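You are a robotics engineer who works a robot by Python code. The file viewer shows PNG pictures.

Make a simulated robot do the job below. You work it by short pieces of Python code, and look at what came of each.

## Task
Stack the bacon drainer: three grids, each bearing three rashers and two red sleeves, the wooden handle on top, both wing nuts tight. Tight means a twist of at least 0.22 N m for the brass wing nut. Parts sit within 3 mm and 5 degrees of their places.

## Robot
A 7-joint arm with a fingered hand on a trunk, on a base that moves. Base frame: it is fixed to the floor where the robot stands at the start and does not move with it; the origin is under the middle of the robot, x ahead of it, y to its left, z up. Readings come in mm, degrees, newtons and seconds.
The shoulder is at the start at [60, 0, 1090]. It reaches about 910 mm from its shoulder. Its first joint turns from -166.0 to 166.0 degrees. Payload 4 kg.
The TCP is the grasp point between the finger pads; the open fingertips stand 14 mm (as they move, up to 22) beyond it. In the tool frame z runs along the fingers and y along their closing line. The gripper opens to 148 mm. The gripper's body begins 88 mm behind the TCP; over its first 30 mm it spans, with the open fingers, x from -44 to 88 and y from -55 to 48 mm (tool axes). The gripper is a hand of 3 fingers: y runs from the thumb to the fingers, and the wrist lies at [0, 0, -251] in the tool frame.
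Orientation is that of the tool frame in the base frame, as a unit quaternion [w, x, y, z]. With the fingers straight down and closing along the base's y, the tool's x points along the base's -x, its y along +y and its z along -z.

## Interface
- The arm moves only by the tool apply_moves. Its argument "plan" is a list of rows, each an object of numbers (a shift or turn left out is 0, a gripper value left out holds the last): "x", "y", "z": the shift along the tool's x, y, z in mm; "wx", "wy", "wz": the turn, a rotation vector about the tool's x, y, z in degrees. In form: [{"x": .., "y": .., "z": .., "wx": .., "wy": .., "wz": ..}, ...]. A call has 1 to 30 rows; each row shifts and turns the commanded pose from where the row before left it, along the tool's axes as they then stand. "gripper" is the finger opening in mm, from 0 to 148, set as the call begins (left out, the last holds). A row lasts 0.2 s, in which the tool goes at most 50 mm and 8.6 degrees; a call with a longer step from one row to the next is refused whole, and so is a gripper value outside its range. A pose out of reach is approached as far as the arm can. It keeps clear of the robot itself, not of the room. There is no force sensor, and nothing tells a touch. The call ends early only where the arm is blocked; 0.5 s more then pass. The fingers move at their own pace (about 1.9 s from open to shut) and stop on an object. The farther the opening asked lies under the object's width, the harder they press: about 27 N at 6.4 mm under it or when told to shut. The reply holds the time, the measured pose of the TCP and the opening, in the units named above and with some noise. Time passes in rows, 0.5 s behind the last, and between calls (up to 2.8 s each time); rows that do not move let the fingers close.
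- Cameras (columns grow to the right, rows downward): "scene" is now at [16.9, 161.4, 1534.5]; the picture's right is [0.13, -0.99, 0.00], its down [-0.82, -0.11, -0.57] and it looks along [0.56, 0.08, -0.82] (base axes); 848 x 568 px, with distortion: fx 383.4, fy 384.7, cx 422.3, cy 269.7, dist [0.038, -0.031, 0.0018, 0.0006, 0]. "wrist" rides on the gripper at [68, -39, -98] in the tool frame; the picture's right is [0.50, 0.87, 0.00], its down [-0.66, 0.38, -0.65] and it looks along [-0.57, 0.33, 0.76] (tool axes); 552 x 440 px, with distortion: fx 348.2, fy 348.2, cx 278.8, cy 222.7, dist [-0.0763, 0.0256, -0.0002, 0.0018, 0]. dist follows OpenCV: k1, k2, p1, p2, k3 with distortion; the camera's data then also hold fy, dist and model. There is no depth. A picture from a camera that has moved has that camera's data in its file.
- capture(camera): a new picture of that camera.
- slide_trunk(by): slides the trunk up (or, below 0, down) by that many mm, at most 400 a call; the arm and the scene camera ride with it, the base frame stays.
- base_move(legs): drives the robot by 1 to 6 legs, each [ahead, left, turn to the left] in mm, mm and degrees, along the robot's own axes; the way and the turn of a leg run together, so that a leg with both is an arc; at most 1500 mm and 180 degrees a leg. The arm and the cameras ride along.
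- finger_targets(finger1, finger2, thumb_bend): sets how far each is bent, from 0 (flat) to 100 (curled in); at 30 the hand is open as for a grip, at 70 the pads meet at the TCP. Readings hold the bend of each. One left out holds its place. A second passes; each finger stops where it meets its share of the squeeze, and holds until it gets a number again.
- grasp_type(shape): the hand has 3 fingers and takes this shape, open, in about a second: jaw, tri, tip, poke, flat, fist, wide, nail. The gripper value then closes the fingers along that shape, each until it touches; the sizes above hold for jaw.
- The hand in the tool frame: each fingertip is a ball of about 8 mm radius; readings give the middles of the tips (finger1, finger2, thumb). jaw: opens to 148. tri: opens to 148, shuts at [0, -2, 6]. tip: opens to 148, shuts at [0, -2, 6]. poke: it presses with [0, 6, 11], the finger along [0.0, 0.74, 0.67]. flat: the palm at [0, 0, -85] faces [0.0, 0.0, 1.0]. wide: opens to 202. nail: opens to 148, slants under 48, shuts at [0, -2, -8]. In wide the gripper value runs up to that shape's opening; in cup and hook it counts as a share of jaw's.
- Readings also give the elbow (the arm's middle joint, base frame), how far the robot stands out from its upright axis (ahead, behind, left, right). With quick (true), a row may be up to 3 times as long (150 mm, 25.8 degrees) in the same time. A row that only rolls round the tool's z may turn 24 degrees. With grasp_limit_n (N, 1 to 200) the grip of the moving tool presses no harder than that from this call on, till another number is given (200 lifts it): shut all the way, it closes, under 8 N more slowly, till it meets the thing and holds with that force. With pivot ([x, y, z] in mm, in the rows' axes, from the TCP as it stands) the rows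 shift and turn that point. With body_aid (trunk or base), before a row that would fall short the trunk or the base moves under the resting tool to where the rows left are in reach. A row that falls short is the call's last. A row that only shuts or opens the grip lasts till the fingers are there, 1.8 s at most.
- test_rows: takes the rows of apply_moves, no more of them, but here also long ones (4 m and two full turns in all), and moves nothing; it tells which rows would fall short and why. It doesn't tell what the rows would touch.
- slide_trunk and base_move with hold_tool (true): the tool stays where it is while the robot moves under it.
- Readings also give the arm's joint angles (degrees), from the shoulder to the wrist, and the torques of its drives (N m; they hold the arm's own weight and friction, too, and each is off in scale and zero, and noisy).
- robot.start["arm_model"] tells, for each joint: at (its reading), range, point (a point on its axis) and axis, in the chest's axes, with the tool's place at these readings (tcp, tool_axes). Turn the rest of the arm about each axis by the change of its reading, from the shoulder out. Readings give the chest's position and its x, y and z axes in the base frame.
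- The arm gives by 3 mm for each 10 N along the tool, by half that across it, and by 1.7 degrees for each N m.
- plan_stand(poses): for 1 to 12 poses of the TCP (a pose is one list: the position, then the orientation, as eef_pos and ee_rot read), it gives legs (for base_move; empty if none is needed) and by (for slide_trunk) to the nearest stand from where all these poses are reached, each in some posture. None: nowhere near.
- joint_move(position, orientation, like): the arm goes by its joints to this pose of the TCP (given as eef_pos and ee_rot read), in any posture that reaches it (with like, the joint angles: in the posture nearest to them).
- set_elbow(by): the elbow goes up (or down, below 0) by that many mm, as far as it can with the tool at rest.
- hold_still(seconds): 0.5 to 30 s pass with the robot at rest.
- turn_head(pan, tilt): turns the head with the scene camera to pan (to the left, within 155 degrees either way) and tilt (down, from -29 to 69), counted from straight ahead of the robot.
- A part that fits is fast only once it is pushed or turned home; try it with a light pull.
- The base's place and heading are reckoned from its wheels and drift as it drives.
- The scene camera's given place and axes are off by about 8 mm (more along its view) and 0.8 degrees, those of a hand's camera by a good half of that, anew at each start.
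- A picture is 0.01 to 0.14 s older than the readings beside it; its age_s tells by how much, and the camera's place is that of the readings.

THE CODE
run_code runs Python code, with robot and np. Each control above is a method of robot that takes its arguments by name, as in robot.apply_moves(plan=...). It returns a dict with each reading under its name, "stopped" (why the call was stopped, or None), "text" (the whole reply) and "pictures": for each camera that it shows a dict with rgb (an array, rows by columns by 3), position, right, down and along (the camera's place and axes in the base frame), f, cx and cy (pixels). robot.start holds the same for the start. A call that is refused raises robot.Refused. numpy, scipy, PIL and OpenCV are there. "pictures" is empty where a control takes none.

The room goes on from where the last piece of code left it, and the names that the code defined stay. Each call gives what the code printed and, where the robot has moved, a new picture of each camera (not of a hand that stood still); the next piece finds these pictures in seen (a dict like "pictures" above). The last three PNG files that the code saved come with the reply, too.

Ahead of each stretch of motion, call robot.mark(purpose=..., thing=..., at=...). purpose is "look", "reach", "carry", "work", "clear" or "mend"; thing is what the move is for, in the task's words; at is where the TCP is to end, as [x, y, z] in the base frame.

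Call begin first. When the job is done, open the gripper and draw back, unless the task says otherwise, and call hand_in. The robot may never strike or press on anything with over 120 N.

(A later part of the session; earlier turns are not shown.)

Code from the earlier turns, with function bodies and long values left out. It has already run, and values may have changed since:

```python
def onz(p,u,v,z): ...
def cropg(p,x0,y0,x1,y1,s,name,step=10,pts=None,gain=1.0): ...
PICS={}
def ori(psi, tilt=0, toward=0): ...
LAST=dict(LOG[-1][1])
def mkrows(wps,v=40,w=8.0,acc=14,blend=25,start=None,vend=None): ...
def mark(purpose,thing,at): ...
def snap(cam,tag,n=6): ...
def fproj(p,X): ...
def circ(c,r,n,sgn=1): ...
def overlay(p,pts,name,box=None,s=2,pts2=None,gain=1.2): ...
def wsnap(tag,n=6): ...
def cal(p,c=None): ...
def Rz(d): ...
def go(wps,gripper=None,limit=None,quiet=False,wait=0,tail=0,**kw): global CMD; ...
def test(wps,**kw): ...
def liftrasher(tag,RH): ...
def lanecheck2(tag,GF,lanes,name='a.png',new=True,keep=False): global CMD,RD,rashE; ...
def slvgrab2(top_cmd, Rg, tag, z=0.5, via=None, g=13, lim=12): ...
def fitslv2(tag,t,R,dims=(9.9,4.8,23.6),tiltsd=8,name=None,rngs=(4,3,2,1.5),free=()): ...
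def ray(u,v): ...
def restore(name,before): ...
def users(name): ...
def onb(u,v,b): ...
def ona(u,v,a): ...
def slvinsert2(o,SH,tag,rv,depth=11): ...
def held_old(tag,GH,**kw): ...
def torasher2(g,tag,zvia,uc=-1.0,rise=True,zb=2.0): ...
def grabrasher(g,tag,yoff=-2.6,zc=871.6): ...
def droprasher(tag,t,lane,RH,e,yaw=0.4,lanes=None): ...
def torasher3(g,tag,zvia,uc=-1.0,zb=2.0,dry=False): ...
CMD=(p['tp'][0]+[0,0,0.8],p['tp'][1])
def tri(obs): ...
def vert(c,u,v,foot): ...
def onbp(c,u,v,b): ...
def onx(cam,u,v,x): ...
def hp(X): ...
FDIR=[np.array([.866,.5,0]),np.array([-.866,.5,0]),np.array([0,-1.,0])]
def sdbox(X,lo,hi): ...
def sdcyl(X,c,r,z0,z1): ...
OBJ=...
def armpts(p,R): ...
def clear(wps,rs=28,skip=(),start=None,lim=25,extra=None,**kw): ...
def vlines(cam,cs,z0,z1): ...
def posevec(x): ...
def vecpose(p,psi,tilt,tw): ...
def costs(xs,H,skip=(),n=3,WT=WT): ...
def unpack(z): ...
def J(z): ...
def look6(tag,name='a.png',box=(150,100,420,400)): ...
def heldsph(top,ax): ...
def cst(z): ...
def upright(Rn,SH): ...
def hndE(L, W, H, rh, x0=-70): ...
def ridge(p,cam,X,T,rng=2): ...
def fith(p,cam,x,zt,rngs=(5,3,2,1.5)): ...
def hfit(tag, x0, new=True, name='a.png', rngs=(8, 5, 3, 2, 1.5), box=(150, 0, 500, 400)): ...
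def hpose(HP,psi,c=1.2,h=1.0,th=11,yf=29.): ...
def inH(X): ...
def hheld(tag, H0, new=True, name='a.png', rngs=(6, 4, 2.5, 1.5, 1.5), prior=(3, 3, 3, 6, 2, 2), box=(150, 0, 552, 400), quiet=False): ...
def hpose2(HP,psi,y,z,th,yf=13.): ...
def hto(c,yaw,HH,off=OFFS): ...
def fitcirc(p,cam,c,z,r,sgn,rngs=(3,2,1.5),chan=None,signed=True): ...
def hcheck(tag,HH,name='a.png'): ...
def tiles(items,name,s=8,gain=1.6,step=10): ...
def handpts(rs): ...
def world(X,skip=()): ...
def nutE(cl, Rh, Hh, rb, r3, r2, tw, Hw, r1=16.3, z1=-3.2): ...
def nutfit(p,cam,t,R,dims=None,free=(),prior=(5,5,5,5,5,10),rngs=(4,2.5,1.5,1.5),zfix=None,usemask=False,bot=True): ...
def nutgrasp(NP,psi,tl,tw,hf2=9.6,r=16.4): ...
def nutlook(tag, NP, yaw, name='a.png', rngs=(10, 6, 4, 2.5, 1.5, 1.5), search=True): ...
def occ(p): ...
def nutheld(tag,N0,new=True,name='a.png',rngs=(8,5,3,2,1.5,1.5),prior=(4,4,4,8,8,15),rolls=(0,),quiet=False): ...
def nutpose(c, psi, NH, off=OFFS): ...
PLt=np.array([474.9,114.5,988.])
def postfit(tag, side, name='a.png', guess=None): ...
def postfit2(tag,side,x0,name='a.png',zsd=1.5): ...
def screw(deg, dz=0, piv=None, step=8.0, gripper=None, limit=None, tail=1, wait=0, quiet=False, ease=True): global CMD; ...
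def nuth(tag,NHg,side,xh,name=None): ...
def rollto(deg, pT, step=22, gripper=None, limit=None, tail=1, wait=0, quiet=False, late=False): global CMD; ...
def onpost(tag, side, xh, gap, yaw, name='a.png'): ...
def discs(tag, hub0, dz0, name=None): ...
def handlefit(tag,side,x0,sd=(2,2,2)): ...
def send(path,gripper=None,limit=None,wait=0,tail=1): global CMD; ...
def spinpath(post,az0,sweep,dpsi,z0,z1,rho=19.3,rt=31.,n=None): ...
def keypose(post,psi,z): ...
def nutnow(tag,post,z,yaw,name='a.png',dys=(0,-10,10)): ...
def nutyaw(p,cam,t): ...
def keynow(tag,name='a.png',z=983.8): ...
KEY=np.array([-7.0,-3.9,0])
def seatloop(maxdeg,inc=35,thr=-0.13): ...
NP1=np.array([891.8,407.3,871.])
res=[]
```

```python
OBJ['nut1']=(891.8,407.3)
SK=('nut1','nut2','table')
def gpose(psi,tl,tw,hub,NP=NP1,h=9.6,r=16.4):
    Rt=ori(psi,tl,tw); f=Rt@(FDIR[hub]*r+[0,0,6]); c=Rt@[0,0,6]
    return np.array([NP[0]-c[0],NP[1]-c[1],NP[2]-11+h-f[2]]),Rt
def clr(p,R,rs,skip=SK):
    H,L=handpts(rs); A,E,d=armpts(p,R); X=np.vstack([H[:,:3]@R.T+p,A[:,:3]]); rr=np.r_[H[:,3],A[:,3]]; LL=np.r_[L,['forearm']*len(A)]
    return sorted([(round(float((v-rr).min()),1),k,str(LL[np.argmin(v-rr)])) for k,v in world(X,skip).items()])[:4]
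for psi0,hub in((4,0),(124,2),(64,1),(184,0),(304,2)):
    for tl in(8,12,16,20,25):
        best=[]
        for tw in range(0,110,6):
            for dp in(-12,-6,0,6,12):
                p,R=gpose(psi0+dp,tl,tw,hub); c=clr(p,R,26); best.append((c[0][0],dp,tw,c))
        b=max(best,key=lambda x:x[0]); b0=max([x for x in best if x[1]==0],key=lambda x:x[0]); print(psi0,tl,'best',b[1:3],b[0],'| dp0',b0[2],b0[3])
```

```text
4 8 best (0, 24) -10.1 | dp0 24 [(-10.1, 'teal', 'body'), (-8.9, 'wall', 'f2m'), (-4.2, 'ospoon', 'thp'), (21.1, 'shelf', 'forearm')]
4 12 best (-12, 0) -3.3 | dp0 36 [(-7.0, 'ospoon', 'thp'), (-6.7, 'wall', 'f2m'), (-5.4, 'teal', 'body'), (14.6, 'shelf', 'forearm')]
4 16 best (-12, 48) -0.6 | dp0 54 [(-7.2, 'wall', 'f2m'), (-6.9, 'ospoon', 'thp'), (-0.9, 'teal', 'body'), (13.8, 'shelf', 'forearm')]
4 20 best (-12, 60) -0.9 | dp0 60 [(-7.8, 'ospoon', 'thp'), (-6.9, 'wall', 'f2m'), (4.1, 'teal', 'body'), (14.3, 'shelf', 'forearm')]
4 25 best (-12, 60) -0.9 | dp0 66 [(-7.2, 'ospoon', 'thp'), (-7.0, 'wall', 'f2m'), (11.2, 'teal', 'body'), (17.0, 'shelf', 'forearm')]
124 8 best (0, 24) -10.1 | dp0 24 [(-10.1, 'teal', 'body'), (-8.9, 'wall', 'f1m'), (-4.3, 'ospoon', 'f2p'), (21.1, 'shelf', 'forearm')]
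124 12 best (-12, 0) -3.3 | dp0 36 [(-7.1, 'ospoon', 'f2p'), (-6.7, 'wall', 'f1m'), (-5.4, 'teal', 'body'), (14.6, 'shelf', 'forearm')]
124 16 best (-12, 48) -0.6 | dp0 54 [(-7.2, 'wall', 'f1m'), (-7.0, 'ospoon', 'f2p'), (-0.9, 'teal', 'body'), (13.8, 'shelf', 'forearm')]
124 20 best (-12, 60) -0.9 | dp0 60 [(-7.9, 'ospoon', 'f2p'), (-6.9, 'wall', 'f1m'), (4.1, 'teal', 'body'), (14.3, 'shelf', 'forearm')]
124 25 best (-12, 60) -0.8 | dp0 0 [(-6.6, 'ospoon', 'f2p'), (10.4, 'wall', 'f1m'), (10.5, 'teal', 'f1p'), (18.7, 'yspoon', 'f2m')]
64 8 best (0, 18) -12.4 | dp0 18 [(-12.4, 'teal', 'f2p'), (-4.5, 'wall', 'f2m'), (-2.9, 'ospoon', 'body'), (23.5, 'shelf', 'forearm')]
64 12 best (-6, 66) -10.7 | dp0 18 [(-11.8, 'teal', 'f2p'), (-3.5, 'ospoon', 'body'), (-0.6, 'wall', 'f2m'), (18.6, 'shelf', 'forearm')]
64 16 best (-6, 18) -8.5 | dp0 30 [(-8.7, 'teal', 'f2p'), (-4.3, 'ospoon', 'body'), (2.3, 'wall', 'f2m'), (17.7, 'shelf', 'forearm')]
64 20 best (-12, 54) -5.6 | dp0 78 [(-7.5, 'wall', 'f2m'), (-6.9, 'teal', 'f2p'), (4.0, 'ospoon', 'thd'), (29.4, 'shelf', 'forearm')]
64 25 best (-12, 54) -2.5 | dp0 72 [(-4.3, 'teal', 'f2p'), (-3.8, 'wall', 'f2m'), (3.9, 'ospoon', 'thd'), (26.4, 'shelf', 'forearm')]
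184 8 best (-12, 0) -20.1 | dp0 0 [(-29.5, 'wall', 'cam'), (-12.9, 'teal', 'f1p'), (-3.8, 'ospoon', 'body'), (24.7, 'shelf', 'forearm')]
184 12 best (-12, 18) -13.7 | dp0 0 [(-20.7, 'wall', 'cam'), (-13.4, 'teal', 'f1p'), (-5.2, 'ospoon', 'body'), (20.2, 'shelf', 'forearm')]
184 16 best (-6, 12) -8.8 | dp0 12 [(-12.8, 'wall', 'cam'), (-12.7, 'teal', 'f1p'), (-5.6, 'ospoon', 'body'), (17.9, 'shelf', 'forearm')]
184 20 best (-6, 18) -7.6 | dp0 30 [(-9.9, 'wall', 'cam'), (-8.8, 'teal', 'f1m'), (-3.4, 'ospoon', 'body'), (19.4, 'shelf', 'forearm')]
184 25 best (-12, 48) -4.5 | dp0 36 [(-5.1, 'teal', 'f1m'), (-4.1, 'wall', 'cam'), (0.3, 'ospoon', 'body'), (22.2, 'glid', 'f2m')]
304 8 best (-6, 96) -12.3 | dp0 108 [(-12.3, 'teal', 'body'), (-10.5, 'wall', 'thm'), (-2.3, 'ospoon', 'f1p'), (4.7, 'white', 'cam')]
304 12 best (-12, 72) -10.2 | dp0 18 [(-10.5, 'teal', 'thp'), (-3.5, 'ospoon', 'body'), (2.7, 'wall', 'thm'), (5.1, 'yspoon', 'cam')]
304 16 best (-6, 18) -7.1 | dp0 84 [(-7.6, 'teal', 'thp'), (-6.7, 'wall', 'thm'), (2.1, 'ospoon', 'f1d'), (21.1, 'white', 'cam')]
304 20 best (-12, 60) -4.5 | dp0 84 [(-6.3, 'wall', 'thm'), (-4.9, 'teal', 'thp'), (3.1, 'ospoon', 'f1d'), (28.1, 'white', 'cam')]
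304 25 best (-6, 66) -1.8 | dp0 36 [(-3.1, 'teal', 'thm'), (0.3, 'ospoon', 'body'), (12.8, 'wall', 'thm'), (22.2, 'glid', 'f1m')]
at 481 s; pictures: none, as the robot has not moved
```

```python
import itertools
def quick(p,R,H,skip=SK):
    X=H[:,:3]@R.T+p; return {k:float((v-H[:,3]).min()) for k,v in world(X,skip).items()}
for rs in (26,20,15):
    H,L=handpts(rs); out=[]
    for psi in range(64,185,6):
        best=None
        for tl in(10,15,20,25,30,35,40):
            bb=None
            for tw in range(-10,120,8):
                Rt=ori(psi,tl,tw); c=Rt@[0,0,6]; tips=np.array([Rt@(d*rs+[0,0,6]) for d in FDIR]); p=np.array([NP1[0]-c[0],NP1[1]-c[1],860+10-tips[:,2].min()])
                q=quick(p,Rt,H); m=min(q.values())
                if bb is None or m>bb[0]: bb=(round(m,1),tw)
            out.append((psi,tl,*bb))
    print('r',rs)
    for psi in range(64,185,6): print('  ',psi,'thumb az',(psi-270)%360,[(o[1],o[2],o[3]) for o in out if o[0]==psi])
```

```text
82 thumb az 172 [(10, -12.8, -10), (15, -11.3, -2), (20, -8.8, 6), (25, -6.3, 14), (30, -3.6, 14), (35, -1.6, 30), (40, 0.5, 38)]
   88 thumb az 178 [(10, -9.7, -10), (15, -7.7, 6), (20, -5.4, 14), (25, -3.0, 14), (30, -1.0, 30), (35, -0.4, 38), (40, 2.0, 46)]
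   94 thumb az 184 [(10, -6.9, 6), (15, -3.7, -10), (20, -1.8, 14), (25, -0.5, 30), (30, 0.6, 46), (35, 1.1, 54), (40, 3.5, 54)]
   100 thumb az 190 [(10, -7.0, 14), (15, 0.4, 6), (20, 1.2, 38), (25, 1.3, 46), (30, 2.8, 54), (35, 3.0, 62), (40, 4.9, 62)]
   106 thumb az 196 [(10, -7.2, 30), (15, 1.5, 30), (20, 3.7, 54), (25, 3.9, 62), (30, 3.2, 62), (35, 3.0, 70), (40, 3.8, 70)]
   112 thumb az 202 [(10, -7.0, -2), (15, -1.2, 38), (20, -0.4, 54), (25, 0.2, 62), (30, -1.5, 62), (35, 0.4, -10), (40, 3.7, -10)]
   118 thumb az 208 [(10, -6.7, 14), (15, -3.8, 46), (20, -4.4, 54), (25, -4.6, 62), (30, -0.9, -10), (35, 2.8, -10), (40, 5.4, -10)]
   124 thumb az 214 [(10, -7.5, 22), (15, -7.8, 54), (20, -7.5, 62), (25, -3.3, -10), (30, 1.1, -10), (35, 3.6, -10), (40, 3.1, -10)]
   130 thumb az 220 [(10, -10.1, 30), (15, -9.3, -10), (20, -6.5, -10), (25, -1.0, -10), (30, 0.7, -10), (35, 0.4, -10), (40, 0.3, -10)]
   136 thumb az 226 [(10, -11.4, -10), (15, -10.0, -10), (20, -5.0, -2), (25, -3.0, -2), (30, -3.5, -2), (35, -3.8, -2), (40, -2.7, -10)]
   142 thumb az 232 [(10, -12.8, -10), (15, -7.3, -2), (20, -6.5, 6), (25, -6.4, -2), (30, -6.8, -2), (35, -7.1, -2), (40, -5.9, -10)]
   148 thumb az 238 [(10, -11.8, -2), (15, -9.1, 6), (20, -10.0, 6), (25, -10.7, 6), (30, -10.9, 6), (35, -10.3, -2), (40, -9.3, -10)]
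   154 thumb az 244 [(10, -11.9, 14), (15, -12.5, 30), (20, -12.7, 54), (25, -12.0, 62), (30, -11.0, 62), (35, -8.9, 62), (40, -7.1, 62)]
   160 thumb az 250 [(10, -12.5, 30), (15, -11.7, 38), (20, -10.9, 46), (25, -9.6, 62), (30, -8.0, 62), (35, -6.3, 62), (40, -4.6, 62)]
   166 thumb az 256 [(10, -13.6, 30), (15, -10.2, 46), (20, -8.2, 46), (25, -6.8, 54), (30, -5.4, 62), (35, -3.7, 62), (40, -2.5, 62)]
   172 thumb az 262 [(10, -15.8, -2), (15, -12.3, 14), (20, -11.7, 46), (25, -8.5, 54), (30, -3.6, 54), (35, -4.2, 54), (40, -1.7, 54)]
   178 thumb az 268 [(10, -20.8, -2), (15, -13.7, 22), (20, -12.1, 30), (25, -10.3, 14), (30, -8.2, 54), (35, -5.9, 14), (40, -3.4, 22)]
   184 thumb az 274 [(10, -25.1, -2), (15, -14.0, -2), (20, -12.4, 30), (25, -9.8, 30), (30, -9.5, 22), (35, -4.5, 22), (40, -1.5, 22)]
r 20
   64 thumb az 154 [(10, -12.2, 102), (15, -9.0, 86), (20, -7.3, 78), (25, -4.8, 78), (30, -2.7, 78), (35, -1.5, 22), (40, 1.5, 30)]
   70 thumb az 160 [(10, -12.1, 30), (15, -11.3, 86), (20, -6.9, 94), (25, -4.9, 86), (30, -3.5, 86), (35, -1.3, 30), (40, 1.7, 38)]
   76 thumb az 166 [(10, -12.7, 118), (15, -12.6, 86), (20, -7.7, 94), (25, -4.8, 94), (30, -3.8, 94), (35, -1.1, 38), (40, 2.0, 38)]
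   82 thumb az 172 [(10, -11.9, -10), (15, -9.8, -2), (20, -6.5, 14), (25, -4.2, 14), (30, -2.5, 30), (35, -0.2, 38), (40, 2.8, 38)]
   88 thumb az 178 [(10, -8.4, -2), (15, -6.0, -2), (20, -3.5, 14), (25, -1.4, 22), (30, -0.3, 38), (35, 1.2, 46), (40, 4.0, 46)]
   94 thumb az 184 [(10, -6.9, 6), (15, -2.3, 6), (20, -0.3, 14), (25, 0.3, 38), (30, 1.8, 46), (35, 2.7, 54), (40, 5.2, 54)]
   100 thumb az 190 [(10, -7.0, 14), (15, 1.1, 14), (20, 1.6, 46), (25, 2.4, 54), (30, 2.6, 54), (35, 4.2, 62), (40, 6.4, 62)]
   106 thumb az 196 [(10, -7.2, 30), (15, 0.9, 30), (20, 3.6, 62), (25, 4.8, 62), (30, 4.4, 70), (35, 5.4, 70), (40, 6.2, 70)]
   112 thumb az 202 [(10, -7.0, -2), (15, -1.3, 38), (20, 1.0, 62), (25, 0.2, 62), (30, 1.0, 70), (35, 2.0, 70), (40, 2.1, 70)]
   118 thumb az 208 [(10, -6.7, 14), (15, -2.7, 54), (20, -2.3, 62), (25, -3.1, 70), (30, -1.9, 70), (35, 1.3, -10), (40, 2.5, -10)]
   124 thumb az 214 [(10, -7.4, 30), (15, -6.0, 54), (20, -6.5, 62), (25, -3.7, -10), (30, 0.1, -10), (35, 0.7, -10), (40, 0.1, -10)]
   130 thumb az 220 [(10, -8.8, 38), (15, -8.7, 62), (20, -7.0, -10), (25, -2.1, -10), (30, -1.5, -10), (35, -2.0, -10), (40, -2.3, -10)]
   136 thumb az 226 [(10, -11.3, 54), (15, -10.5, -2), (20, -5.7, -10), (25, -5.2, -2), (30, -5.0, -10), (35, -4.6, -10), (40, -4.8, -10)]
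   142 thumb az 232 [(10, -13.4, -10), (15, -7.8, -2), (20, -7.3, -2), (25, -7.9, -2), (30, -8.6, -2), (35, -7.9, -10), (40, -8.0, -10)]
   148 thumb az 238 [(10, -10.1, 6), (15, -9.9, 6), (20, -10.6, 6), (25, -11.5, 6), (30, -11.0, 62), (35, -9.4, 54), (40, -7.8, 54)]
   154 thumb az 244 [(10, -12.5, 14), (15, -12.5, 38), (20, -11.9, 70), (25, -10.4, 62), (30, -8.2, 62), (35, -6.8, 62), (40, -6.2, 62)]
   160 thumb az 250 [(10, -13.0, 54), (15, -11.2, 62), (20, -9.6, 62), (25, -7.9, 62), (30, -6.3, 62), (35, -4.5, 62), (40, -2.7, 62)]
   166 thumb az 256 [(10, -13.1, -2), (15, -10.2, 46), (20, -8.0, 46), (25, -6.0, 54), (30, -4.5, 54), (35, -2.0, 62), (40, -0.3, 62)]
   172 thumb az 262 [(10, -15.8, -2), (15, -12.5, 30), (20, -10.6, 22), (25, -8.5, 54), (30, -4.8, 54), (35, -2.9, 54), (40, 0.4, 54)]
   178 thumb az 268 [(10, -20.8, -2), (15, -13.7, -2), (20, -10.2, 30), (25, -7.8, 14), (30, -8.1, 6), (35, -3.0, 14), (40, -1.1, 30)]
   184 thumb az 274 [(10, -25.1, -2), (15, -14.0, -2), (20, -10.3, 30), (25, -7.9, 30), (30, -6.4, 14), (35, -1.5, 22), (40, 1.5, 30)]
r 15
   64 thumb az 154 [(10, -12.1, 6), (15, -9.0, 86), (20, -5.4, 86), (25, -5.0, 78), (30, -3.1, 78), (35, 0.5, 22), (40, 3.5, 30)]
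   70 thumb az 160 [(10, -11.3, 30), (15, -11.2, 38), (20, -5.0, 94), (25, -5.2, 94), (30, -2.4, 22), (35, 1.5, 30), (40, 4.3, 30)]
   76 thumb az 166 [(10, -12.4, 54), (15, -12.2, -10), (20, -7.7, 94), (25, -4.5, 14), (30, -1.2, 30), (35, 1.9, 38), (40, 4.7, 38)]
   82 thumb az 172 [(10, -11.1, -10), (15, -8.5, -2), (20, -4.6, 6), (25, -2.3, 14), (30, -0.3, 38), (35, 2.4, 38), (40, 5.1, 46)]
   88 thumb az 178 [(10, -7.7, -10), (15, -4.5, -2), (20, -1.8, 14), (25, -0.2, 30), (30, 1.0, 46), (35, 3.5, 46), (40, 5.6, 54)]
   94 thumb az 184 [(10, -6.9, 6), (15, -0.9, 6), (20, 0.7, 30), (25, 1.3, 46), (30, 2.4, 54), (35, 4.6, 54), (40, 6.5, 54)]
   100 thumb az 190 [(10, -7.0, 14), (15, 1.7, 22), (20, 2.7, 46), (25, 3.4, 54), (30, 3.9, 62), (35, 5.8, 62), (40, 7.2, 62)]
   106 thumb az 196 [(10, -7.2, 30), (15, 0.0, 30), (20, 3.7, 62), (25, 4.7, 62), (30, 5.4, 70), (35, 7.0, 70), (40, 8.0, 70)]
   112 thumb az 202 [(10, -7.0, -2), (15, -1.6, 38), (20, 1.7, 62), (25, 2.1, 70), (30, 3.2, 70), (35, 3.1, 70), (40, 2.8, 70)]
   118 thumb az 208 [(10, -6.7, 14), (15, -2.7, 54), (20, -2.1, 70), (25, -0.8, 70), (30, -1.3, 70), (35, -0.2, -10), (40, 0.1, -10)]
   124 thumb az 214 [(10, -7.4, 30), (15, -4.2, 62), (20, -4.6, 70), (25, -4.5, 70), (30, -1.4, -10), (35, -1.3, -10), (40, -2.2, -10)]
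   130 thumb az 220 [(10, -8.7, 38), (15, -7.8, 62), (20, -7.4, 70), (25, -2.9, -10), (30, -3.5, -10), (35, -4.3, -10), (40, -4.9, -10)]
   136 thumb az 226 [(10, -10.5, 54), (15, -10.2, 70), (20, -5.8, -10), (25, -5.9, -10), (30, -6.7, -10), (35, -7.2, -10), (40, -7.4, 78)]
   142 thumb az 232 [(10, -13.6, 70), (15, -9.2, -2), (20, -9.1, -2), (25, -10.2, -10), (30, -9.6, -10), (35, -8.9, 78), (40, -7.2, 70)]
   148 thumb az 238 [(10, -10.9, 6), (15, -11.0, 6), (20, -11.6, -10), (25, -11.4, -10), (30, -9.1, 54), (35, -7.6, 54), (40, -5.6, 70)]
   154 thumb az 244 [(10, -12.9, 14), (15, -12.9, 70), (20, -10.9, 62), (25, -8.2, 62), (30, -6.9, 54), (35, -5.1, 54), (40, -3.4, 62)]
   160 thumb az 250 [(10, -12.4, 46), (15, -10.3, 54), (20, -7.8, 62), (25, -5.6, 62), (30, -3.9, 62), (35, -2.0, 62), (40, -0.5, 62)]
   166 thumb az 256 [(10, -12.6, -2), (15, -10.2, 46), (20, -6.2, 46), (25, -4.0, 54), (30, -2.8, 54), (35, -1.7, 54), (40, 1.1, 62)]
   172 thumb az 262 [(10, -15.8, -2), (15, -12.9, -10), (20, -8.6, -2), (25, -7.4, 6), (30, -3.5, 54), (35, -1.4, 54), (40, 1.8, 54)]
   178 thumb az 268 [(10, -20.8, -2), (15, -12.4, 6), (20, -8.8, 30), (25, -6.6, 14), (30, -5.0, 14), (35, -2.0, 22), (40, 0.1, 30)]
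   184 thumb az 274 [(10, -25.1, -2), (15, -14.3, 6), (20, -9.9, 30), (25, -6.3, 30), (30, -3.9, 22), (35, 0.5, 22), (40, 2.8, 30)]
at 481 s; pictures: none, as the robot has not moved
```

```python
def pinchpose(NP,tl,tw,h=9.5,r=17.7,fwd=0):
    Rt=ori(tw+270,tl,tw); m=Rt@np.array([0,r/2,6]); d=np.array([np.sin(np.radians(tw)),np.cos(np.radians(tw)),0])
    return np.array([NP[0],NP[1],NP[2]-11+h])+fwd*d-m,Rt
for tl in(30,35,40,45,50,55):
    for tw in(55,60,65,70,75):
        p,R=pinchpose(NP1,tl,tw); 
        print(tl,tw,p.round(0),clr(p+[0,0,2],R,(26,26,20)),'| table',clr(p,R,(17.7,17.7,20),skip=('nut1','nut2'))[0])
```

```text
30 55 [896. 410. 879.] [(-6.7, 'teal', 'thm'), (5.2, 'ospoon', 'f1d'), (18.5, 'wall', 'f2d'), (21.4, 'shelf', 'forearm')] | table (-6.7, 'teal', 'thm')
30 60 [896. 410. 879.] [(-5.2, 'teal', 'thm'), (6.9, 'ospoon', 'f1d'), (13.9, 'wall', 'f2m'), (21.6, 'shelf', 'forearm')] | table (-5.2, 'teal', 'thm')
30 65 [896. 409. 879.] [(-3.2, 'teal', 'thm'), (8.7, 'wall', 'f2m'), (8.8, 'ospoon', 'f1d'), (21.3, 'shelf', 'forearm')] | table (-3.2, 'teal', 'thm')
30 70 [896. 409. 879.] [(-1.1, 'teal', 'thm'), (3.7, 'wall', 'f2m'), (10.7, 'ospoon', 'f1d'), (22.5, 'shelf', 'forearm')] | table (-1.1, 'teal', 'thm')
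30 75 [896. 409. 879.] [(-1.1, 'wall', 'f2m'), (1.0, 'teal', 'thm'), (12.6, 'ospoon', 'f1d'), (25.5, 'shelf', 'forearm')] | table (0.8, 'table', 'f1d')
35 55 [895. 409. 879.] [(-3.2, 'teal', 'thm'), (5.1, 'ospoon', 'f1d'), (18.9, 'wall', 'f2d'), (26.5, 'blid', 'f1m')] | table (-2.6, 'teal', 'thm')
35 60 [895. 409. 879.] [(-1.8, 'teal', 'thm'), (6.8, 'ospoon', 'f1d'), (15.3, 'wall', 'f2m'), (25.1, 'blid', 'f1m')] | table (-1.3, 'teal', 'thm')
35 65 [895. 409. 879.] [(-0.4, 'teal', 'thm'), (8.6, 'ospoon', 'f1d'), (9.9, 'wall', 'f2m'), (24.5, 'blid', 'f1m')] | table (0.1, 'teal', 'thm')
35 70 [895. 409. 879.] [(1.2, 'teal', 'thm'), (4.6, 'wall', 'f2m'), (10.5, 'ospoon', 'f1d'), (24.6, 'blid', 'f1m')] | table (0.8, 'table', 'f1d')
35 75 [895. 408. 879.] [(-0.4, 'wall', 'f2m'), (2.8, 'teal', 'thm'), (12.5, 'ospoon', 'f1d'), (25.4, 'blid', 'f1m')] | table (0.8, 'table', 'f1d')
40 55 [894. 409. 880.] [(-0.0, 'teal', 'thd'), (4.9, 'ospoon', 'f1d'), (19.3, 'wall', 'f2d'), (22.1, 'blid', 'f1m')] | table (-0.0, 'teal', 'thd')
40 60 [894. 409. 880.] [(0.9, 'teal', 'thd'), (6.6, 'ospoon', 'f1d'), (16.1, 'wall', 'f2d'), (20.8, 'blid', 'f1m')] | table (0.8, 'table', 'f1d')
40 65 [894. 409. 880.] [(2.1, 'teal', 'thd'), (8.4, 'ospoon', 'f1d'), (10.9, 'wall', 'f2m'), (20.3, 'blid', 'f1m')] | table (0.8, 'table', 'f1d')
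40 70 [895. 408. 880.] [(3.3, 'teal', 'thm'), (5.4, 'wall', 'f2m'), (10.3, 'ospoon', 'f1d'), (20.7, 'blid', 'f1m')] | table (0.8, 'table', 'f1d')
40 75 [895. 408. 880.] [(0.2, 'wall', 'f2m'), (4.4, 'teal', 'thm'), (12.2, 'ospoon', 'f1d'), (21.8, 'blid', 'f1m')] | table (0.8, 'table', 'f1d')
45 55 [893. 408. 880.] [(1.6, 'teal', 'thd'), (4.8, 'ospoon', 'f1d'), (17.8, 'blid', 'f1m'), (19.6, 'wall', 'f2d')] | table (0.8, 'table', 'f1d')
45 60 [894. 408. 880.] [(2.3, 'teal', 'thd'), (6.4, 'ospoon', 'f1d'), (16.3, 'wall', 'f2d'), (16.6, 'blid', 'f1m')] | table (0.8, 'table', 'f1d')
45 65 [894. 408. 880.] [(3.3, 'teal', 'thd'), (8.2, 'ospoon', 'f1d'), (11.8, 'wall', 'f2m'), (16.3, 'blid', 'f1m')] | table (0.8, 'table', 'f1d')
45 70 [894. 408. 880.] [(4.6, 'teal', 'thd'), (6.1, 'wall', 'f2m'), (10.1, 'ospoon', 'f1d'), (16.9, 'blid', 'f1m')] | table (0.8, 'table', 'f1d')
45 75 [894. 408. 880.] [(0.7, 'wall', 'f2m'), (6.1, 'teal', 'thm'), (12.0, 'ospoon', 'f1d'), (18.4, 'blid', 'f1m')] | table (0.8, 'table', 'f1d')
50 55 [893. 408. 880.] [(3.4, 'teal', 'thd'), (4.6, 'ospoon', 'f1d'), (13.8, 'blid', 'f1m'), (19.8, 'wall', 'f2d')] | table (0.8, 'table', 'f1d')
50 60 [893. 408. 880.] [(3.9, 'teal', 'thd'), (6.2, 'ospoon', 'f1d'), (12.7, 'blid', 'f1m'), (16.5, 'wall', 'f2d')] | table (0.8, 'table', 'f1d')
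50 65 [893. 408. 880.] [(4.8, 'teal', 'thd'), (8.0, 'ospoon', 'f1d'), (12.5, 'blid', 'f1m'), (12.5, 'wall', 'f2m')] | table (0.8, 'table', 'f1d')
50 70 [893. 408. 880.] [(5.9, 'teal', 'thd'), (6.7, 'wall', 'f2m'), (9.8, 'ospoon', 'f1d'), (13.4, 'blid', 'f1m')] | table (0.8, 'table', 'f1d')
50 75 [893. 408. 880.] [(1.2, 'wall', 'f2m'), (7.1, 'teal', 'thd'), (11.8, 'ospoon', 'f1d'), (15.3, 'blid', 'f1m')] | table (0.8, 'table', 'f1d')
55 55 [892. 407. 880.] [(4.4, 'ospoon', 'f1d'), (5.3, 'teal', 'thd'), (10.4, 'blid', 'f1m'), (19.9, 'wall', 'f2d')] | table (0.8, 'table', 'f1d')
55 60 [892. 407. 880.] [(5.8, 'teal', 'thd'), (6.0, 'ospoon', 'f1d'), (9.2, 'blid', 'f1m'), (16.5, 'wall', 'f2d')] | table (0.8, 'table', 'f1d')
55 65 [892. 407. 880.] [(6.4, 'teal', 'thd'), (7.7, 'ospoon', 'f1d'), (9.2, 'blid', 'f1m'), (13.0, 'wall', 'f2m')] | table (0.8, 'table', 'f1d')
55 70 [892. 407. 880.] [(7.1, 'wall', 'f2m'), (7.3, 'teal', 'thd'), (9.6, 'ospoon', 'f1d'), (10.4, 'blid', 'f1m')] | table (0.8, 'table', 'f1d')
55 75 [892. 407. 880.] [(1.5, 'wall', 'f2m'), (8.3, 'teal', 'thd'), (11.5, 'ospoon', 'f1d'), (12.7, 'blid', 'f1m')] | table (0.8, 'table', 'f1d')
at 481 s; pictures: none, as the robot has not moved
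```

```python
OBJ['pjar']=(716,365); OBJ['gjar']=(641,217)
_world2=world
def world(X,skip=()):
    D=_world2(X,tuple(skip)+('nut2',))
    for k in('pjar','gjar'): D[k]=sdcyl(X,OBJ[k],27,860,920)
    if 'lnut' not in skip: D['lnut']=sdcyl(X,PLt,17,971,992)
    return {k:v for k,v in D.items() if k not in skip}
for tl,tw in((45,66),(48,66),(50,66),(48,68),(52,68)):
    p,R=pinchpose(NP1,tl,tw); print(tl,tw,p.round(1),clr(p+[0,0,3.5],R,(24,30,12)),clr(p,R,(17,17,12)))
TL,TW=48,67
pg,Rg=pinchpose(NP1,TL,TW)
pre=pg-65*Rg[:,2]+[0,0,8]
p0=CMD[0]
wps=[(p0+[2,-1,26],ori(18),14),((610,235,1012),ori(-8,30,TW)),((775,352,962),Rg),(pre,Rg,25)]
print(pre); clear(wps,rs=30,skip=('lnut','handle','posts','stack'),lim=45,blend=35); test(wps,blend=35)
rows,path=mkrows(wps,start=CMD,blend=35)
for (p,R),rw in zip(path,rows): print(p.round(0),np.round(clr(p,R,30,skip=('table',))[0][0]),clr(p,R,30,skip=('table',))[0][1:],rw['wz'])
```

```text
45 66 [893.6 408.1 880. ] [(6.4, 'teal', 'thm'), (8.8, 'ospoon', 'f1d'), (9.2, 'wall', 'f2m'), (18.3, 'blid', 'f1m')] [(7.0, 'teal', 'thm'), (11.1, 'ospoon', 'f1d'), (13.7, 'wall', 'f2m'), (19.3, 'blid', 'f1m')]
48 66 [893.1 407.9 880.1] [(8.0, 'teal', 'thm'), (8.7, 'ospoon', 'f1d'), (9.7, 'wall', 'f2m'), (16.0, 'blid', 'f1m')] [(8.5, 'teal', 'thm'), (11.1, 'ospoon', 'f1d'), (14.2, 'wall', 'f2m'), (17.2, 'blid', 'f1m')]
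50 66 [892.8 407.7 880.1] [(8.7, 'ospoon', 'f1d'), (9.2, 'teal', 'thm'), (9.9, 'wall', 'f2m'), (14.6, 'blid', 'f1m')] [(9.3, 'teal', 'thd'), (11.2, 'ospoon', 'f1d'), (14.4, 'wall', 'f2m'), (15.9, 'blid', 'f1m')]
48 68 [893.2 407.8 880.1] [(7.3, 'wall', 'f2m'), (8.0, 'teal', 'thm'), (9.4, 'ospoon', 'f1d'), (16.3, 'blid', 'f1m')] [(8.5, 'teal', 'thm'), (11.5, 'ospoon', 'f1d'), (12.0, 'wall', 'f2m'), (17.6, 'blid', 'f1m')]
52 68 [892.5 407.6 880.2] [(7.7, 'wall', 'f2m'), (9.2, 'ospoon', 'f1d'), (10.0, 'teal', 'thd'), (13.5, 'blid', 'f1m')] [(10.0, 'teal', 'thd'), (11.5, 'ospoon', 'f1d'), (12.5, 'wall', 'f2m'), (15.1, 'blid', 'f1m')]
[848.68 389.   931.59]
20 rows; reach 549 elbow [ 690.   11. 1207.]
   shelf    -1.3 by forearm at row 13 [730. 320. 976.]
   pjar     20.2 by f2d at row 15 [784. 356. 958.]
   teal     25.9 by thd at row 19 [849. 389. 932.]
   wall     27.4 by f2m at row 19 [849. 389. 932.]
   bracket  30.1 by wrist at row 19 [849. 389. 932.]
   ospoon   30.4 by thd at row 19 [849. 389. 932.]
   blid     42.3 by f1m at row 19 [849. 389. 932.]
   nut1     42.8 by f2n at row 19 [849. 389. 932.]
20 every row is in reach
[464. 114. 996.] -2.0 ('lnut', 'thd') -1.733
[ 465.  114. 1001.] -2.0 ('lnut', 'thd') -5.272
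[ 465.  114. 1008.] 1.0 ('lnut', 'thn') -7.613
[ 467.  115. 1015.] 7.0 ('lnut', 'thn') -7.53
[ 480.  125. 1018.] 10.0 ('lnut', 'f1n') -6.445
[ 504.  146. 1018.] 8.0 ('lnut', 'f1d') -5.139
[ 532.  169. 1016.] 22.0 ('lnut', 'f1d') -4.936
[ 560.  193. 1015.] 39.0 ('handle', 'f1d') -4.936
[ 588.  217. 1013.] 47.0 ('stack', 'f1d') -4.887
[ 617.  239. 1009.] 49.0 ('shelf', 'neck') -4.103
[ 647.  261. 1001.] 33.0 ('shelf', 'wrist') -3.103
[677. 283. 992.] 18.0 ('shelf', 'wrist') -2.736
[708. 304. 982.] 6.0 ('shelf', 'forearm') -2.736
[738. 326. 973.] -1.0 ('shelf', 'forearm') -2.736
[766. 345. 964.] 5.0 ('shelf', 'forearm') -2.229
[790. 359. 956.] 12.0 ('shelf', 'forearm') -1.039
[810. 370. 947.] 14.0 ('shelf', 'forearm') -0.066
[830. 380. 939.] 18.0 ('shelf', 'forearm') 0.0
[844. 387. 933.] 21.0 ('shelf', 'forearm') 0.0
[849. 389. 932.] 21.0 ('shelf', 'forearm') 0.0
at 481 s; pictures: scene, wrist
```

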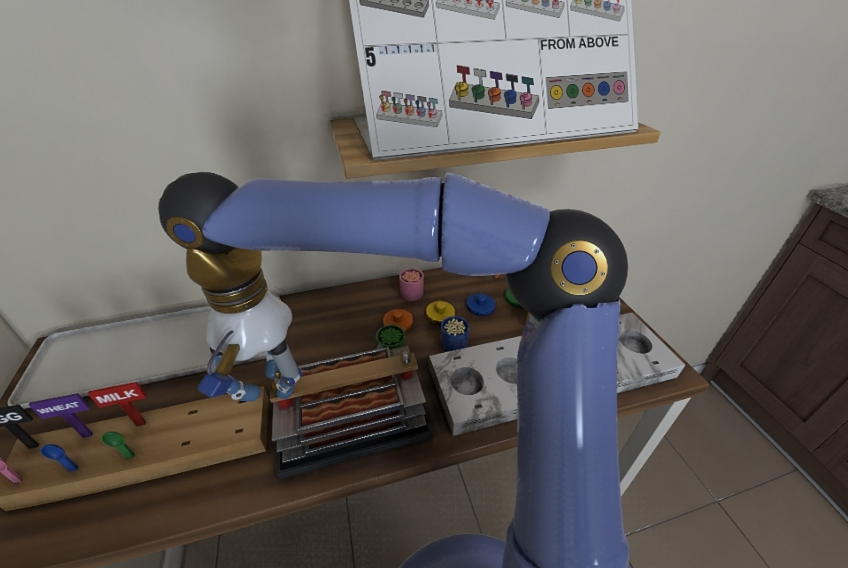

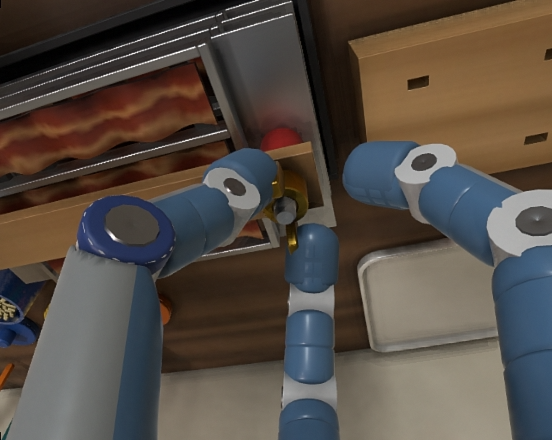

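```python
TL,TW=50,66
pg,Rg=pinchpose(NP1,TL,TW)
dT=np.array([np.sin(np.radians(TW)),np.cos(np.radians(TW)),0])
pre=pg-42*dT+[0,0,32]
wps=[(p0+[2,-1,34],ori(16),16),((545,165,1030),ori(-4,24,TW)),((690,245,972),ori(-24,50,TW)),((790,335,935),ori(-24,54,TW)),(pre,Rg,25)]
print(pre); clear(wps,rs=30,skip=('lnut','handle','posts','stack'),lim=45,blend=35); test(wps,blend=35)
rows,path=mkrows(wps,start=CMD,blend=35)
for (p,R),rw in zip(path,rows): print(p.round(0),clr(p,R,30,skip=('table',))[:3],rw['wz'])
```

```text
[854.43 390.66 912.14]
22 rows; reach 539 elbow [ 690.   15. 1202.]
   pjar     -2.7 by f2m at row 17 [788. 333. 936.]
   bjar     19.8 by f1d at row 15 [750. 299. 950.]
   teal     25.6 by thd at row 21 [854. 391. 912.]
   blid     25.7 by f1d at row 20 [847. 385. 915.]
   ospoon   26.4 by thd at row 21 [854. 391. 912.]
   nut1     26.5 by f1n at row 21 [854. 391. 912.]
   wall     27.0 by f2m at row 21 [854. 391. 912.]
   table    28.1 by f2d at row 21 [854. 391. 912.]
   gjar     35.0 by f1d at row 13 [680. 241. 976.]
   shelf    37.3 by forearm at row 21 [854. 391. 912.]
22 every row is in reach
[464. 114. 996.] [(-2.2, 'lnut', 'thd'), (9.1, 'handle', 'thn'), (11.9, 'posts', 'thd')] -1.728
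[ 465.  114. 1002.] [(-1.3, 'lnut', 'thd'), (13.5, 'posts', 'thd'), (14.1, 'handle', 'thn')] -5.258
[ 465.  114. 1011.] [(3.0, 'lnut', 'thn'), (17.3, 'posts', 'thn'), (22.5, 'handle', 'thn')] -7.593
[ 466.  114. 1020.] [(11.5, 'lnut', 'thn'), (22.9, 'posts', 'thn'), (31.3, 'handle', 'thn')] -7.623
[ 473.  118. 1026.] [(19.3, 'lnut', 'f1n'), (31.0, 'posts', 'f1n'), (38.3, 'handle', 'thn')] -6.746
[ 487.  127. 1029.] [(19.1, 'lnut', 'f1d'), (25.3, 'posts', 'f1n'), (39.1, 'handle', 'f1d')] -5.353
[ 507.  140. 1029.] [(17.2, 'lnut', 'f1d'), (25.5, 'posts', 'f1d'), (37.2, 'handle', 'f1d')] -4.851
[ 526.  153. 1030.] [(25.1, 'lnut', 'f1d'), (35.6, 'handle', 'f1d'), (37.6, 'posts', 'f1d')] -4.848
[ 549.  167. 1026.] [(32.8, 'handle', 'f1d'), (37.7, 'lnut', 'f1d'), (51.4, 'posts', 'f1m')] -4.663
[ 578.  183. 1017.] [(30.4, 'handle', 'f1d'), (46.6, 'stack', 'f1d'), (53.0, 'lnut', 'f1m')] -4.405
[ 609.  200. 1004.] [(27.3, 'handle', 'f1d'), (33.8, 'stack', 'f1d'), (56.1, 'posts', 'f1d')] -4.288
[641. 218. 992.] [(26.1, 'handle', 'f1m'), (26.1, 'stack', 'f1d'), (41.2, 'posts', 'f1m')] -4.288
[672. 236. 979.] [(20.6, 'stack', 'f1m'), (30.2, 'handle', 'f1m'), (35.6, 'gjar', 'f1d')] -4.008
[702. 257. 968.] [(20.7, 'stack', 'f1m'), (36.4, 'gjar', 'f1d'), (37.4, 'bjar', 'f1d')] -2.244
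[730. 281. 957.] [(24.7, 'bjar', 'f1d'), (32.7, 'pjar', 'f2d'), (41.9, 'gjar', 'f1m')] -0.398
[757. 305. 947.] [(7.6, 'pjar', 'f2d'), (20.0, 'bjar', 'f1m'), (52.8, 'gjar', 'body')] -0.0
[782. 328. 938.] [(-2.4, 'pjar', 'f2d'), (21.4, 'bjar', 'f1m'), (51.0, 'shelf', 'forearm')] -0.0
[803. 347. 930.] [(-2.5, 'pjar', 'f2m'), (34.2, 'bjar', 'f1m'), (38.0, 'blid', 'f1d')] 0.0
[821. 362. 924.] [(5.1, 'pjar', 'f2m'), (31.5, 'blid', 'f1d'), (43.3, 'shelf', 'forearm')] 0.0
[838. 377. 918.] [(19.8, 'pjar', 'f2p'), (26.9, 'blid', 'f1d'), (39.7, 'shelf', 'forearm')] 0.0
[850. 387. 914.] [(23.5, 'pjar', 'body'), (25.7, 'blid', 'f1d'), (29.0, 'ospoon', 'thd')] -0.0
[854. 391. 912.] [(24.5, 'pjar', 'body'), (25.6, 'teal', 'thd'), (26.2, 'blid', 'f1d')] 0.0
at 481 s; pictures: scene, wrist
```

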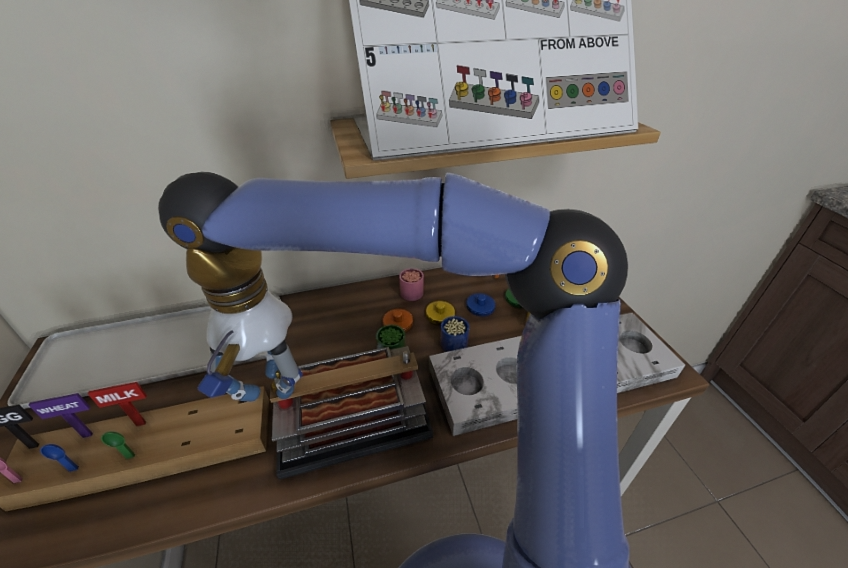

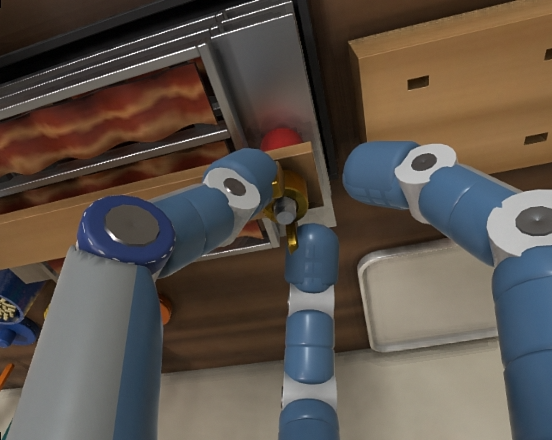

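```python
s=snap('scene','sc_n1',8); cam=cal(s)
P=[]
for k in('pjar','gjar','bjar'):
    for z in(860,915): P.append(circ((*OBJ[k],z),26,30)[:,:3])
for k in('blid',): P.append(circ((*OBJ[k],870),28,30)[:,:3])
overlay(s,fproj(cam,np.vstack(P)),'a.png',(360,240,530,370),7,gain=1.3)
for nm,uv in(('olid',(398,318)),('ylid',(440,311))): print(nm,onz(cam,*uv,872) if True else '')
```

```text
olid [672.48 301.39 872.  ]
ylid [758.62 297.53 872.  ]
at 481 s; pictures: a.png
```

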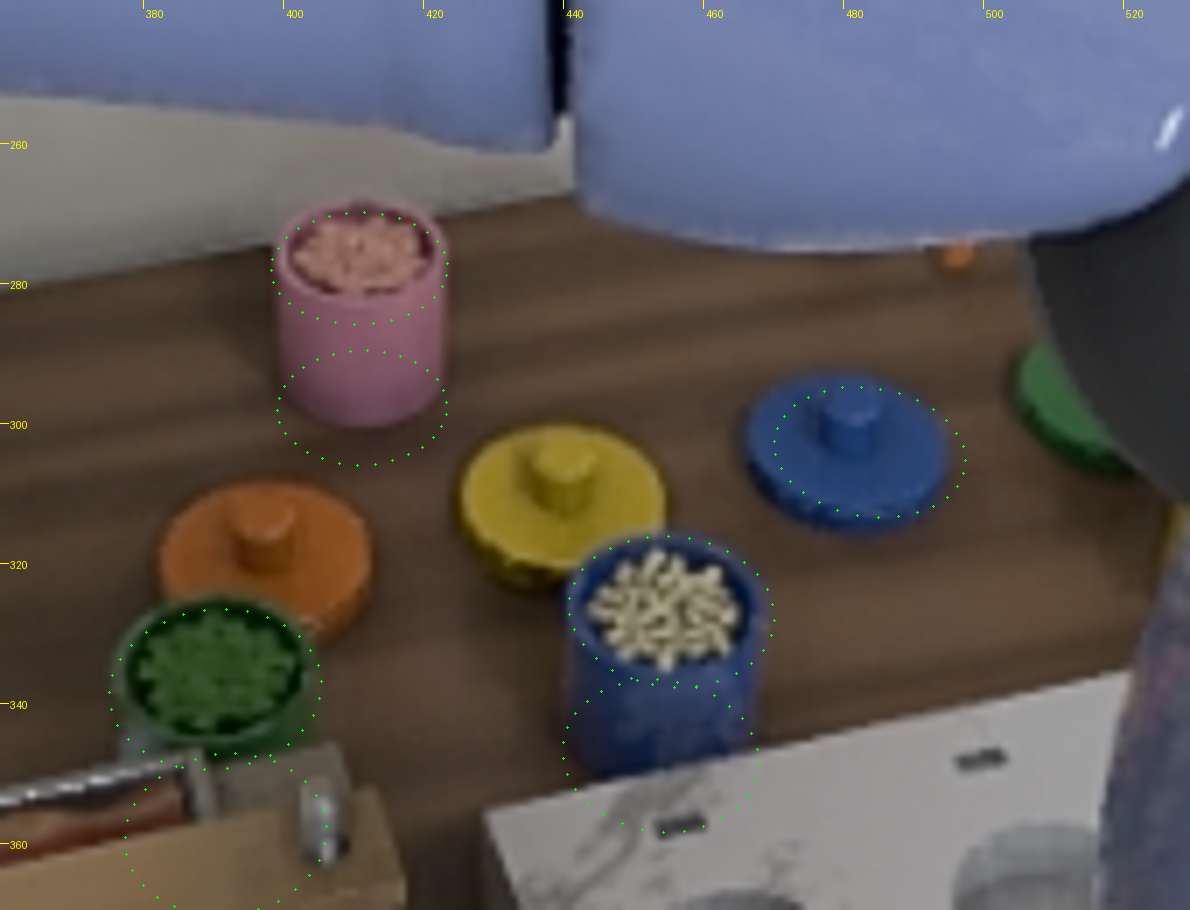

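```python
OBJ['pjar']=(718,380); OBJ['blid']=(849,297)
_world3=world
def world(X,skip=()):
    D=_world3(X,skip)
    D['pjar']=sdcyl(X,OBJ['pjar'],28,860,916)
    for k,c in(('ylid',(759,297)),('olid',(672,301))): D[k]=np.minimum(sdcyl(X,c,30,860,874),sdcyl(X,c,9,860,890))
    return {k:v for k,v in D.items() if k not in skip}
wps=[(p0+[2,-1,34],ori(16),16),((545,165,1032),ori(-4,24,TW)),((695,243,984),ori(-24,50,TW)),((805,332,946),ori(-24,54,TW)),(pre,Rg,25)]
print(pre); clear(wps,rs=30,skip=('lnut','handle','posts'),lim=45,blend=35); test(wps,blend=35)
rows,path=mkrows(wps,start=CMD,blend=35)
for (p,R),rw in list(zip(path,rows))[8:]: print(p.round(0),clr(p,R,30,skip=('table',))[:3],rw['wz'])
```

```text
[854.43 390.66 912.14]
22 rows; reach 539 elbow [ 690.   15. 1202.]
   pjar     10.1 by f2m at row 18 [828. 359. 931.]
   blid     24.1 by f1d at row 19 [838. 371. 923.]
   teal     25.6 by thd at row 21 [854. 391. 912.]
   ospoon   26.4 by thd at row 21 [854. 391. 912.]
   nut1     26.5 by f1n at row 21 [854. 391. 912.]
   wall     27.0 by f2m at row 21 [854. 391. 912.]
   bjar     27.6 by f1d at row 15 [765. 300. 960.]
   table    28.1 by f2d at row 21 [854. 391. 912.]
   stack    28.7 by f1d at row 12 [677. 234. 990.]
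   shelf    37.3 by forearm at row 21 [853. 389. 913.]
   ylid     42.9 by f1d at row 17 [802. 332. 945.]
22 every row is in reach
[ 549.  167. 1029.] [(35.1, 'handle', 'f1d'), (39.6, 'lnut', 'f1d'), (53.2, 'posts', 'f1d')] -4.663
[ 579.  183. 1021.] [(34.0, 'handle', 'f1d'), (50.9, 'stack', 'f1d'), (56.6, 'lnut', 'f1m')] -4.405
[ 611.  200. 1011.] [(31.4, 'handle', 'f1d'), (40.1, 'stack', 'f1d'), (55.4, 'posts', 'f1d')] -4.288
[ 644.  217. 1000.] [(32.1, 'handle', 'f1m'), (33.8, 'stack', 'f1d'), (40.5, 'posts', 'f1m')] -4.288
[677. 234. 990.] [(28.7, 'stack', 'f1d'), (33.4, 'handle', 'f1m'), (35.9, 'posts', 'f1m')] -4.008
[707. 254. 980.] [(31.1, 'stack', 'f1m'), (44.7, 'bjar', 'f1d'), (47.9, 'handle', 'f1m')] -2.244
[737. 277. 970.] [(33.3, 'bjar', 'f1d'), (49.5, 'stack', 'f1m'), (55.7, 'shelf', 'wrist')] -0.398
[765. 300. 960.] [(27.6, 'bjar', 'f1d'), (32.5, 'pjar', 'f2d'), (46.0, 'shelf', 'forearm')] -0.0
[792. 322. 950.] [(19.7, 'pjar', 'f2m'), (28.9, 'bjar', 'f1m'), (43.9, 'ylid', 'f1d')] -0.0
[813. 342. 940.] [(13.4, 'pjar', 'f2m'), (35.4, 'blid', 'f1d'), (37.5, 'bjar', 'f1m')] -0.0
[828. 359. 931.] [(10.1, 'pjar', 'f2m'), (27.9, 'blid', 'f1d'), (40.0, 'shelf', 'forearm')] 0.0
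[842. 375. 921.] [(18.6, 'pjar', 'f2p'), (24.2, 'blid', 'f1d'), (36.8, 'ospoon', 'thd')] -0.0
[851. 387. 914.] [(24.5, 'blid', 'f1m'), (26.5, 'pjar', 'f2p'), (28.2, 'ospoon', 'thd')] 0.0
[854. 391. 912.] [(24.8, 'blid', 'f1m'), (25.6, 'teal', 'thd'), (26.4, 'ospoon', 'thd')] 0.0
at 481 s; pictures: scene, wrist
```

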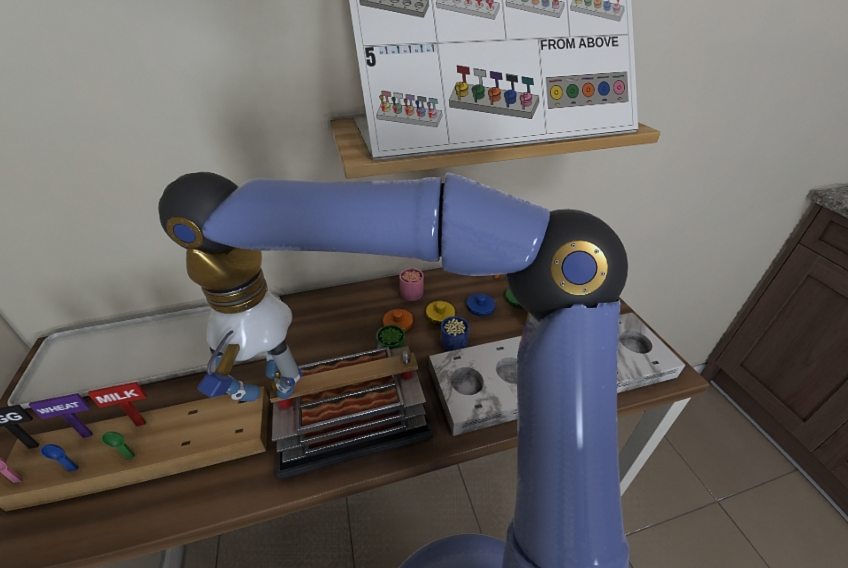

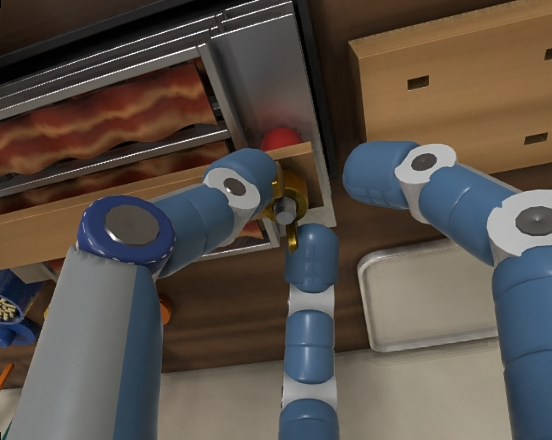

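```python
pc=p0+[3,0,34]
mark('clear','left wing nut',pc)
go([(p0+[0.5,-0.3,4],ori(31),8),(pc,ori(14),18)],gripper=44,blend=15)
p=wsnap('k2d'); cam=cal(p); occ(p)
t,R,_,info,uv,ok=nutfit(p,cam,np.array([474.3,113.7,982]),Rz(90-179),prior=(3,3,2,.3,.3,15),rngs=(6,4,2.5,1.5,1.5))
print(t,'wing az',(90-np.degrees(np.arctan2(R[1,0],R[0,0])))%360,info)
c=uv.mean(0).astype(int); overlay(p,uv[ok],'a.png',(c[0]-70,max(0,c[1]-60),c[0]+70,c[1]+60),7,pts2=uv[~ok],gain=1.3)
```

```text
t 482.2 T [ 467.75  113.29 1026.  ] psi 13.90 zax [-0.0049, -0.0028, -1.0] gap 44.1 stop None
   q [-154.5, -41.6, -78.1, 90.2, -40.7, 97.6, -3.2] tq [0.07, 11.55, 7.2, -5.25, 0.03, -0.01, 0.02] elbow [ 764.03   -2.74 1207.6 ] tips [[26.8, 15.5, 6.0], [-25.6, 15.0, 6.3], [-0.6, -30.1, 5.8]]
   rows 5 camTCP [ 469.71  111.62 1025.39] err [ 2.52 -2.89 -2.71] rot err [-0.17  0.29  0.08]
[474.15 112.19 983.14] wing az 179.53118950317318 {'n': 73, 'med': 0.23, 'sd': array([0.11, 0.27, 0.54, 0.27, 0.3 , 0.25])}
at 482 s; pictures: scene, wrist, a.png
```

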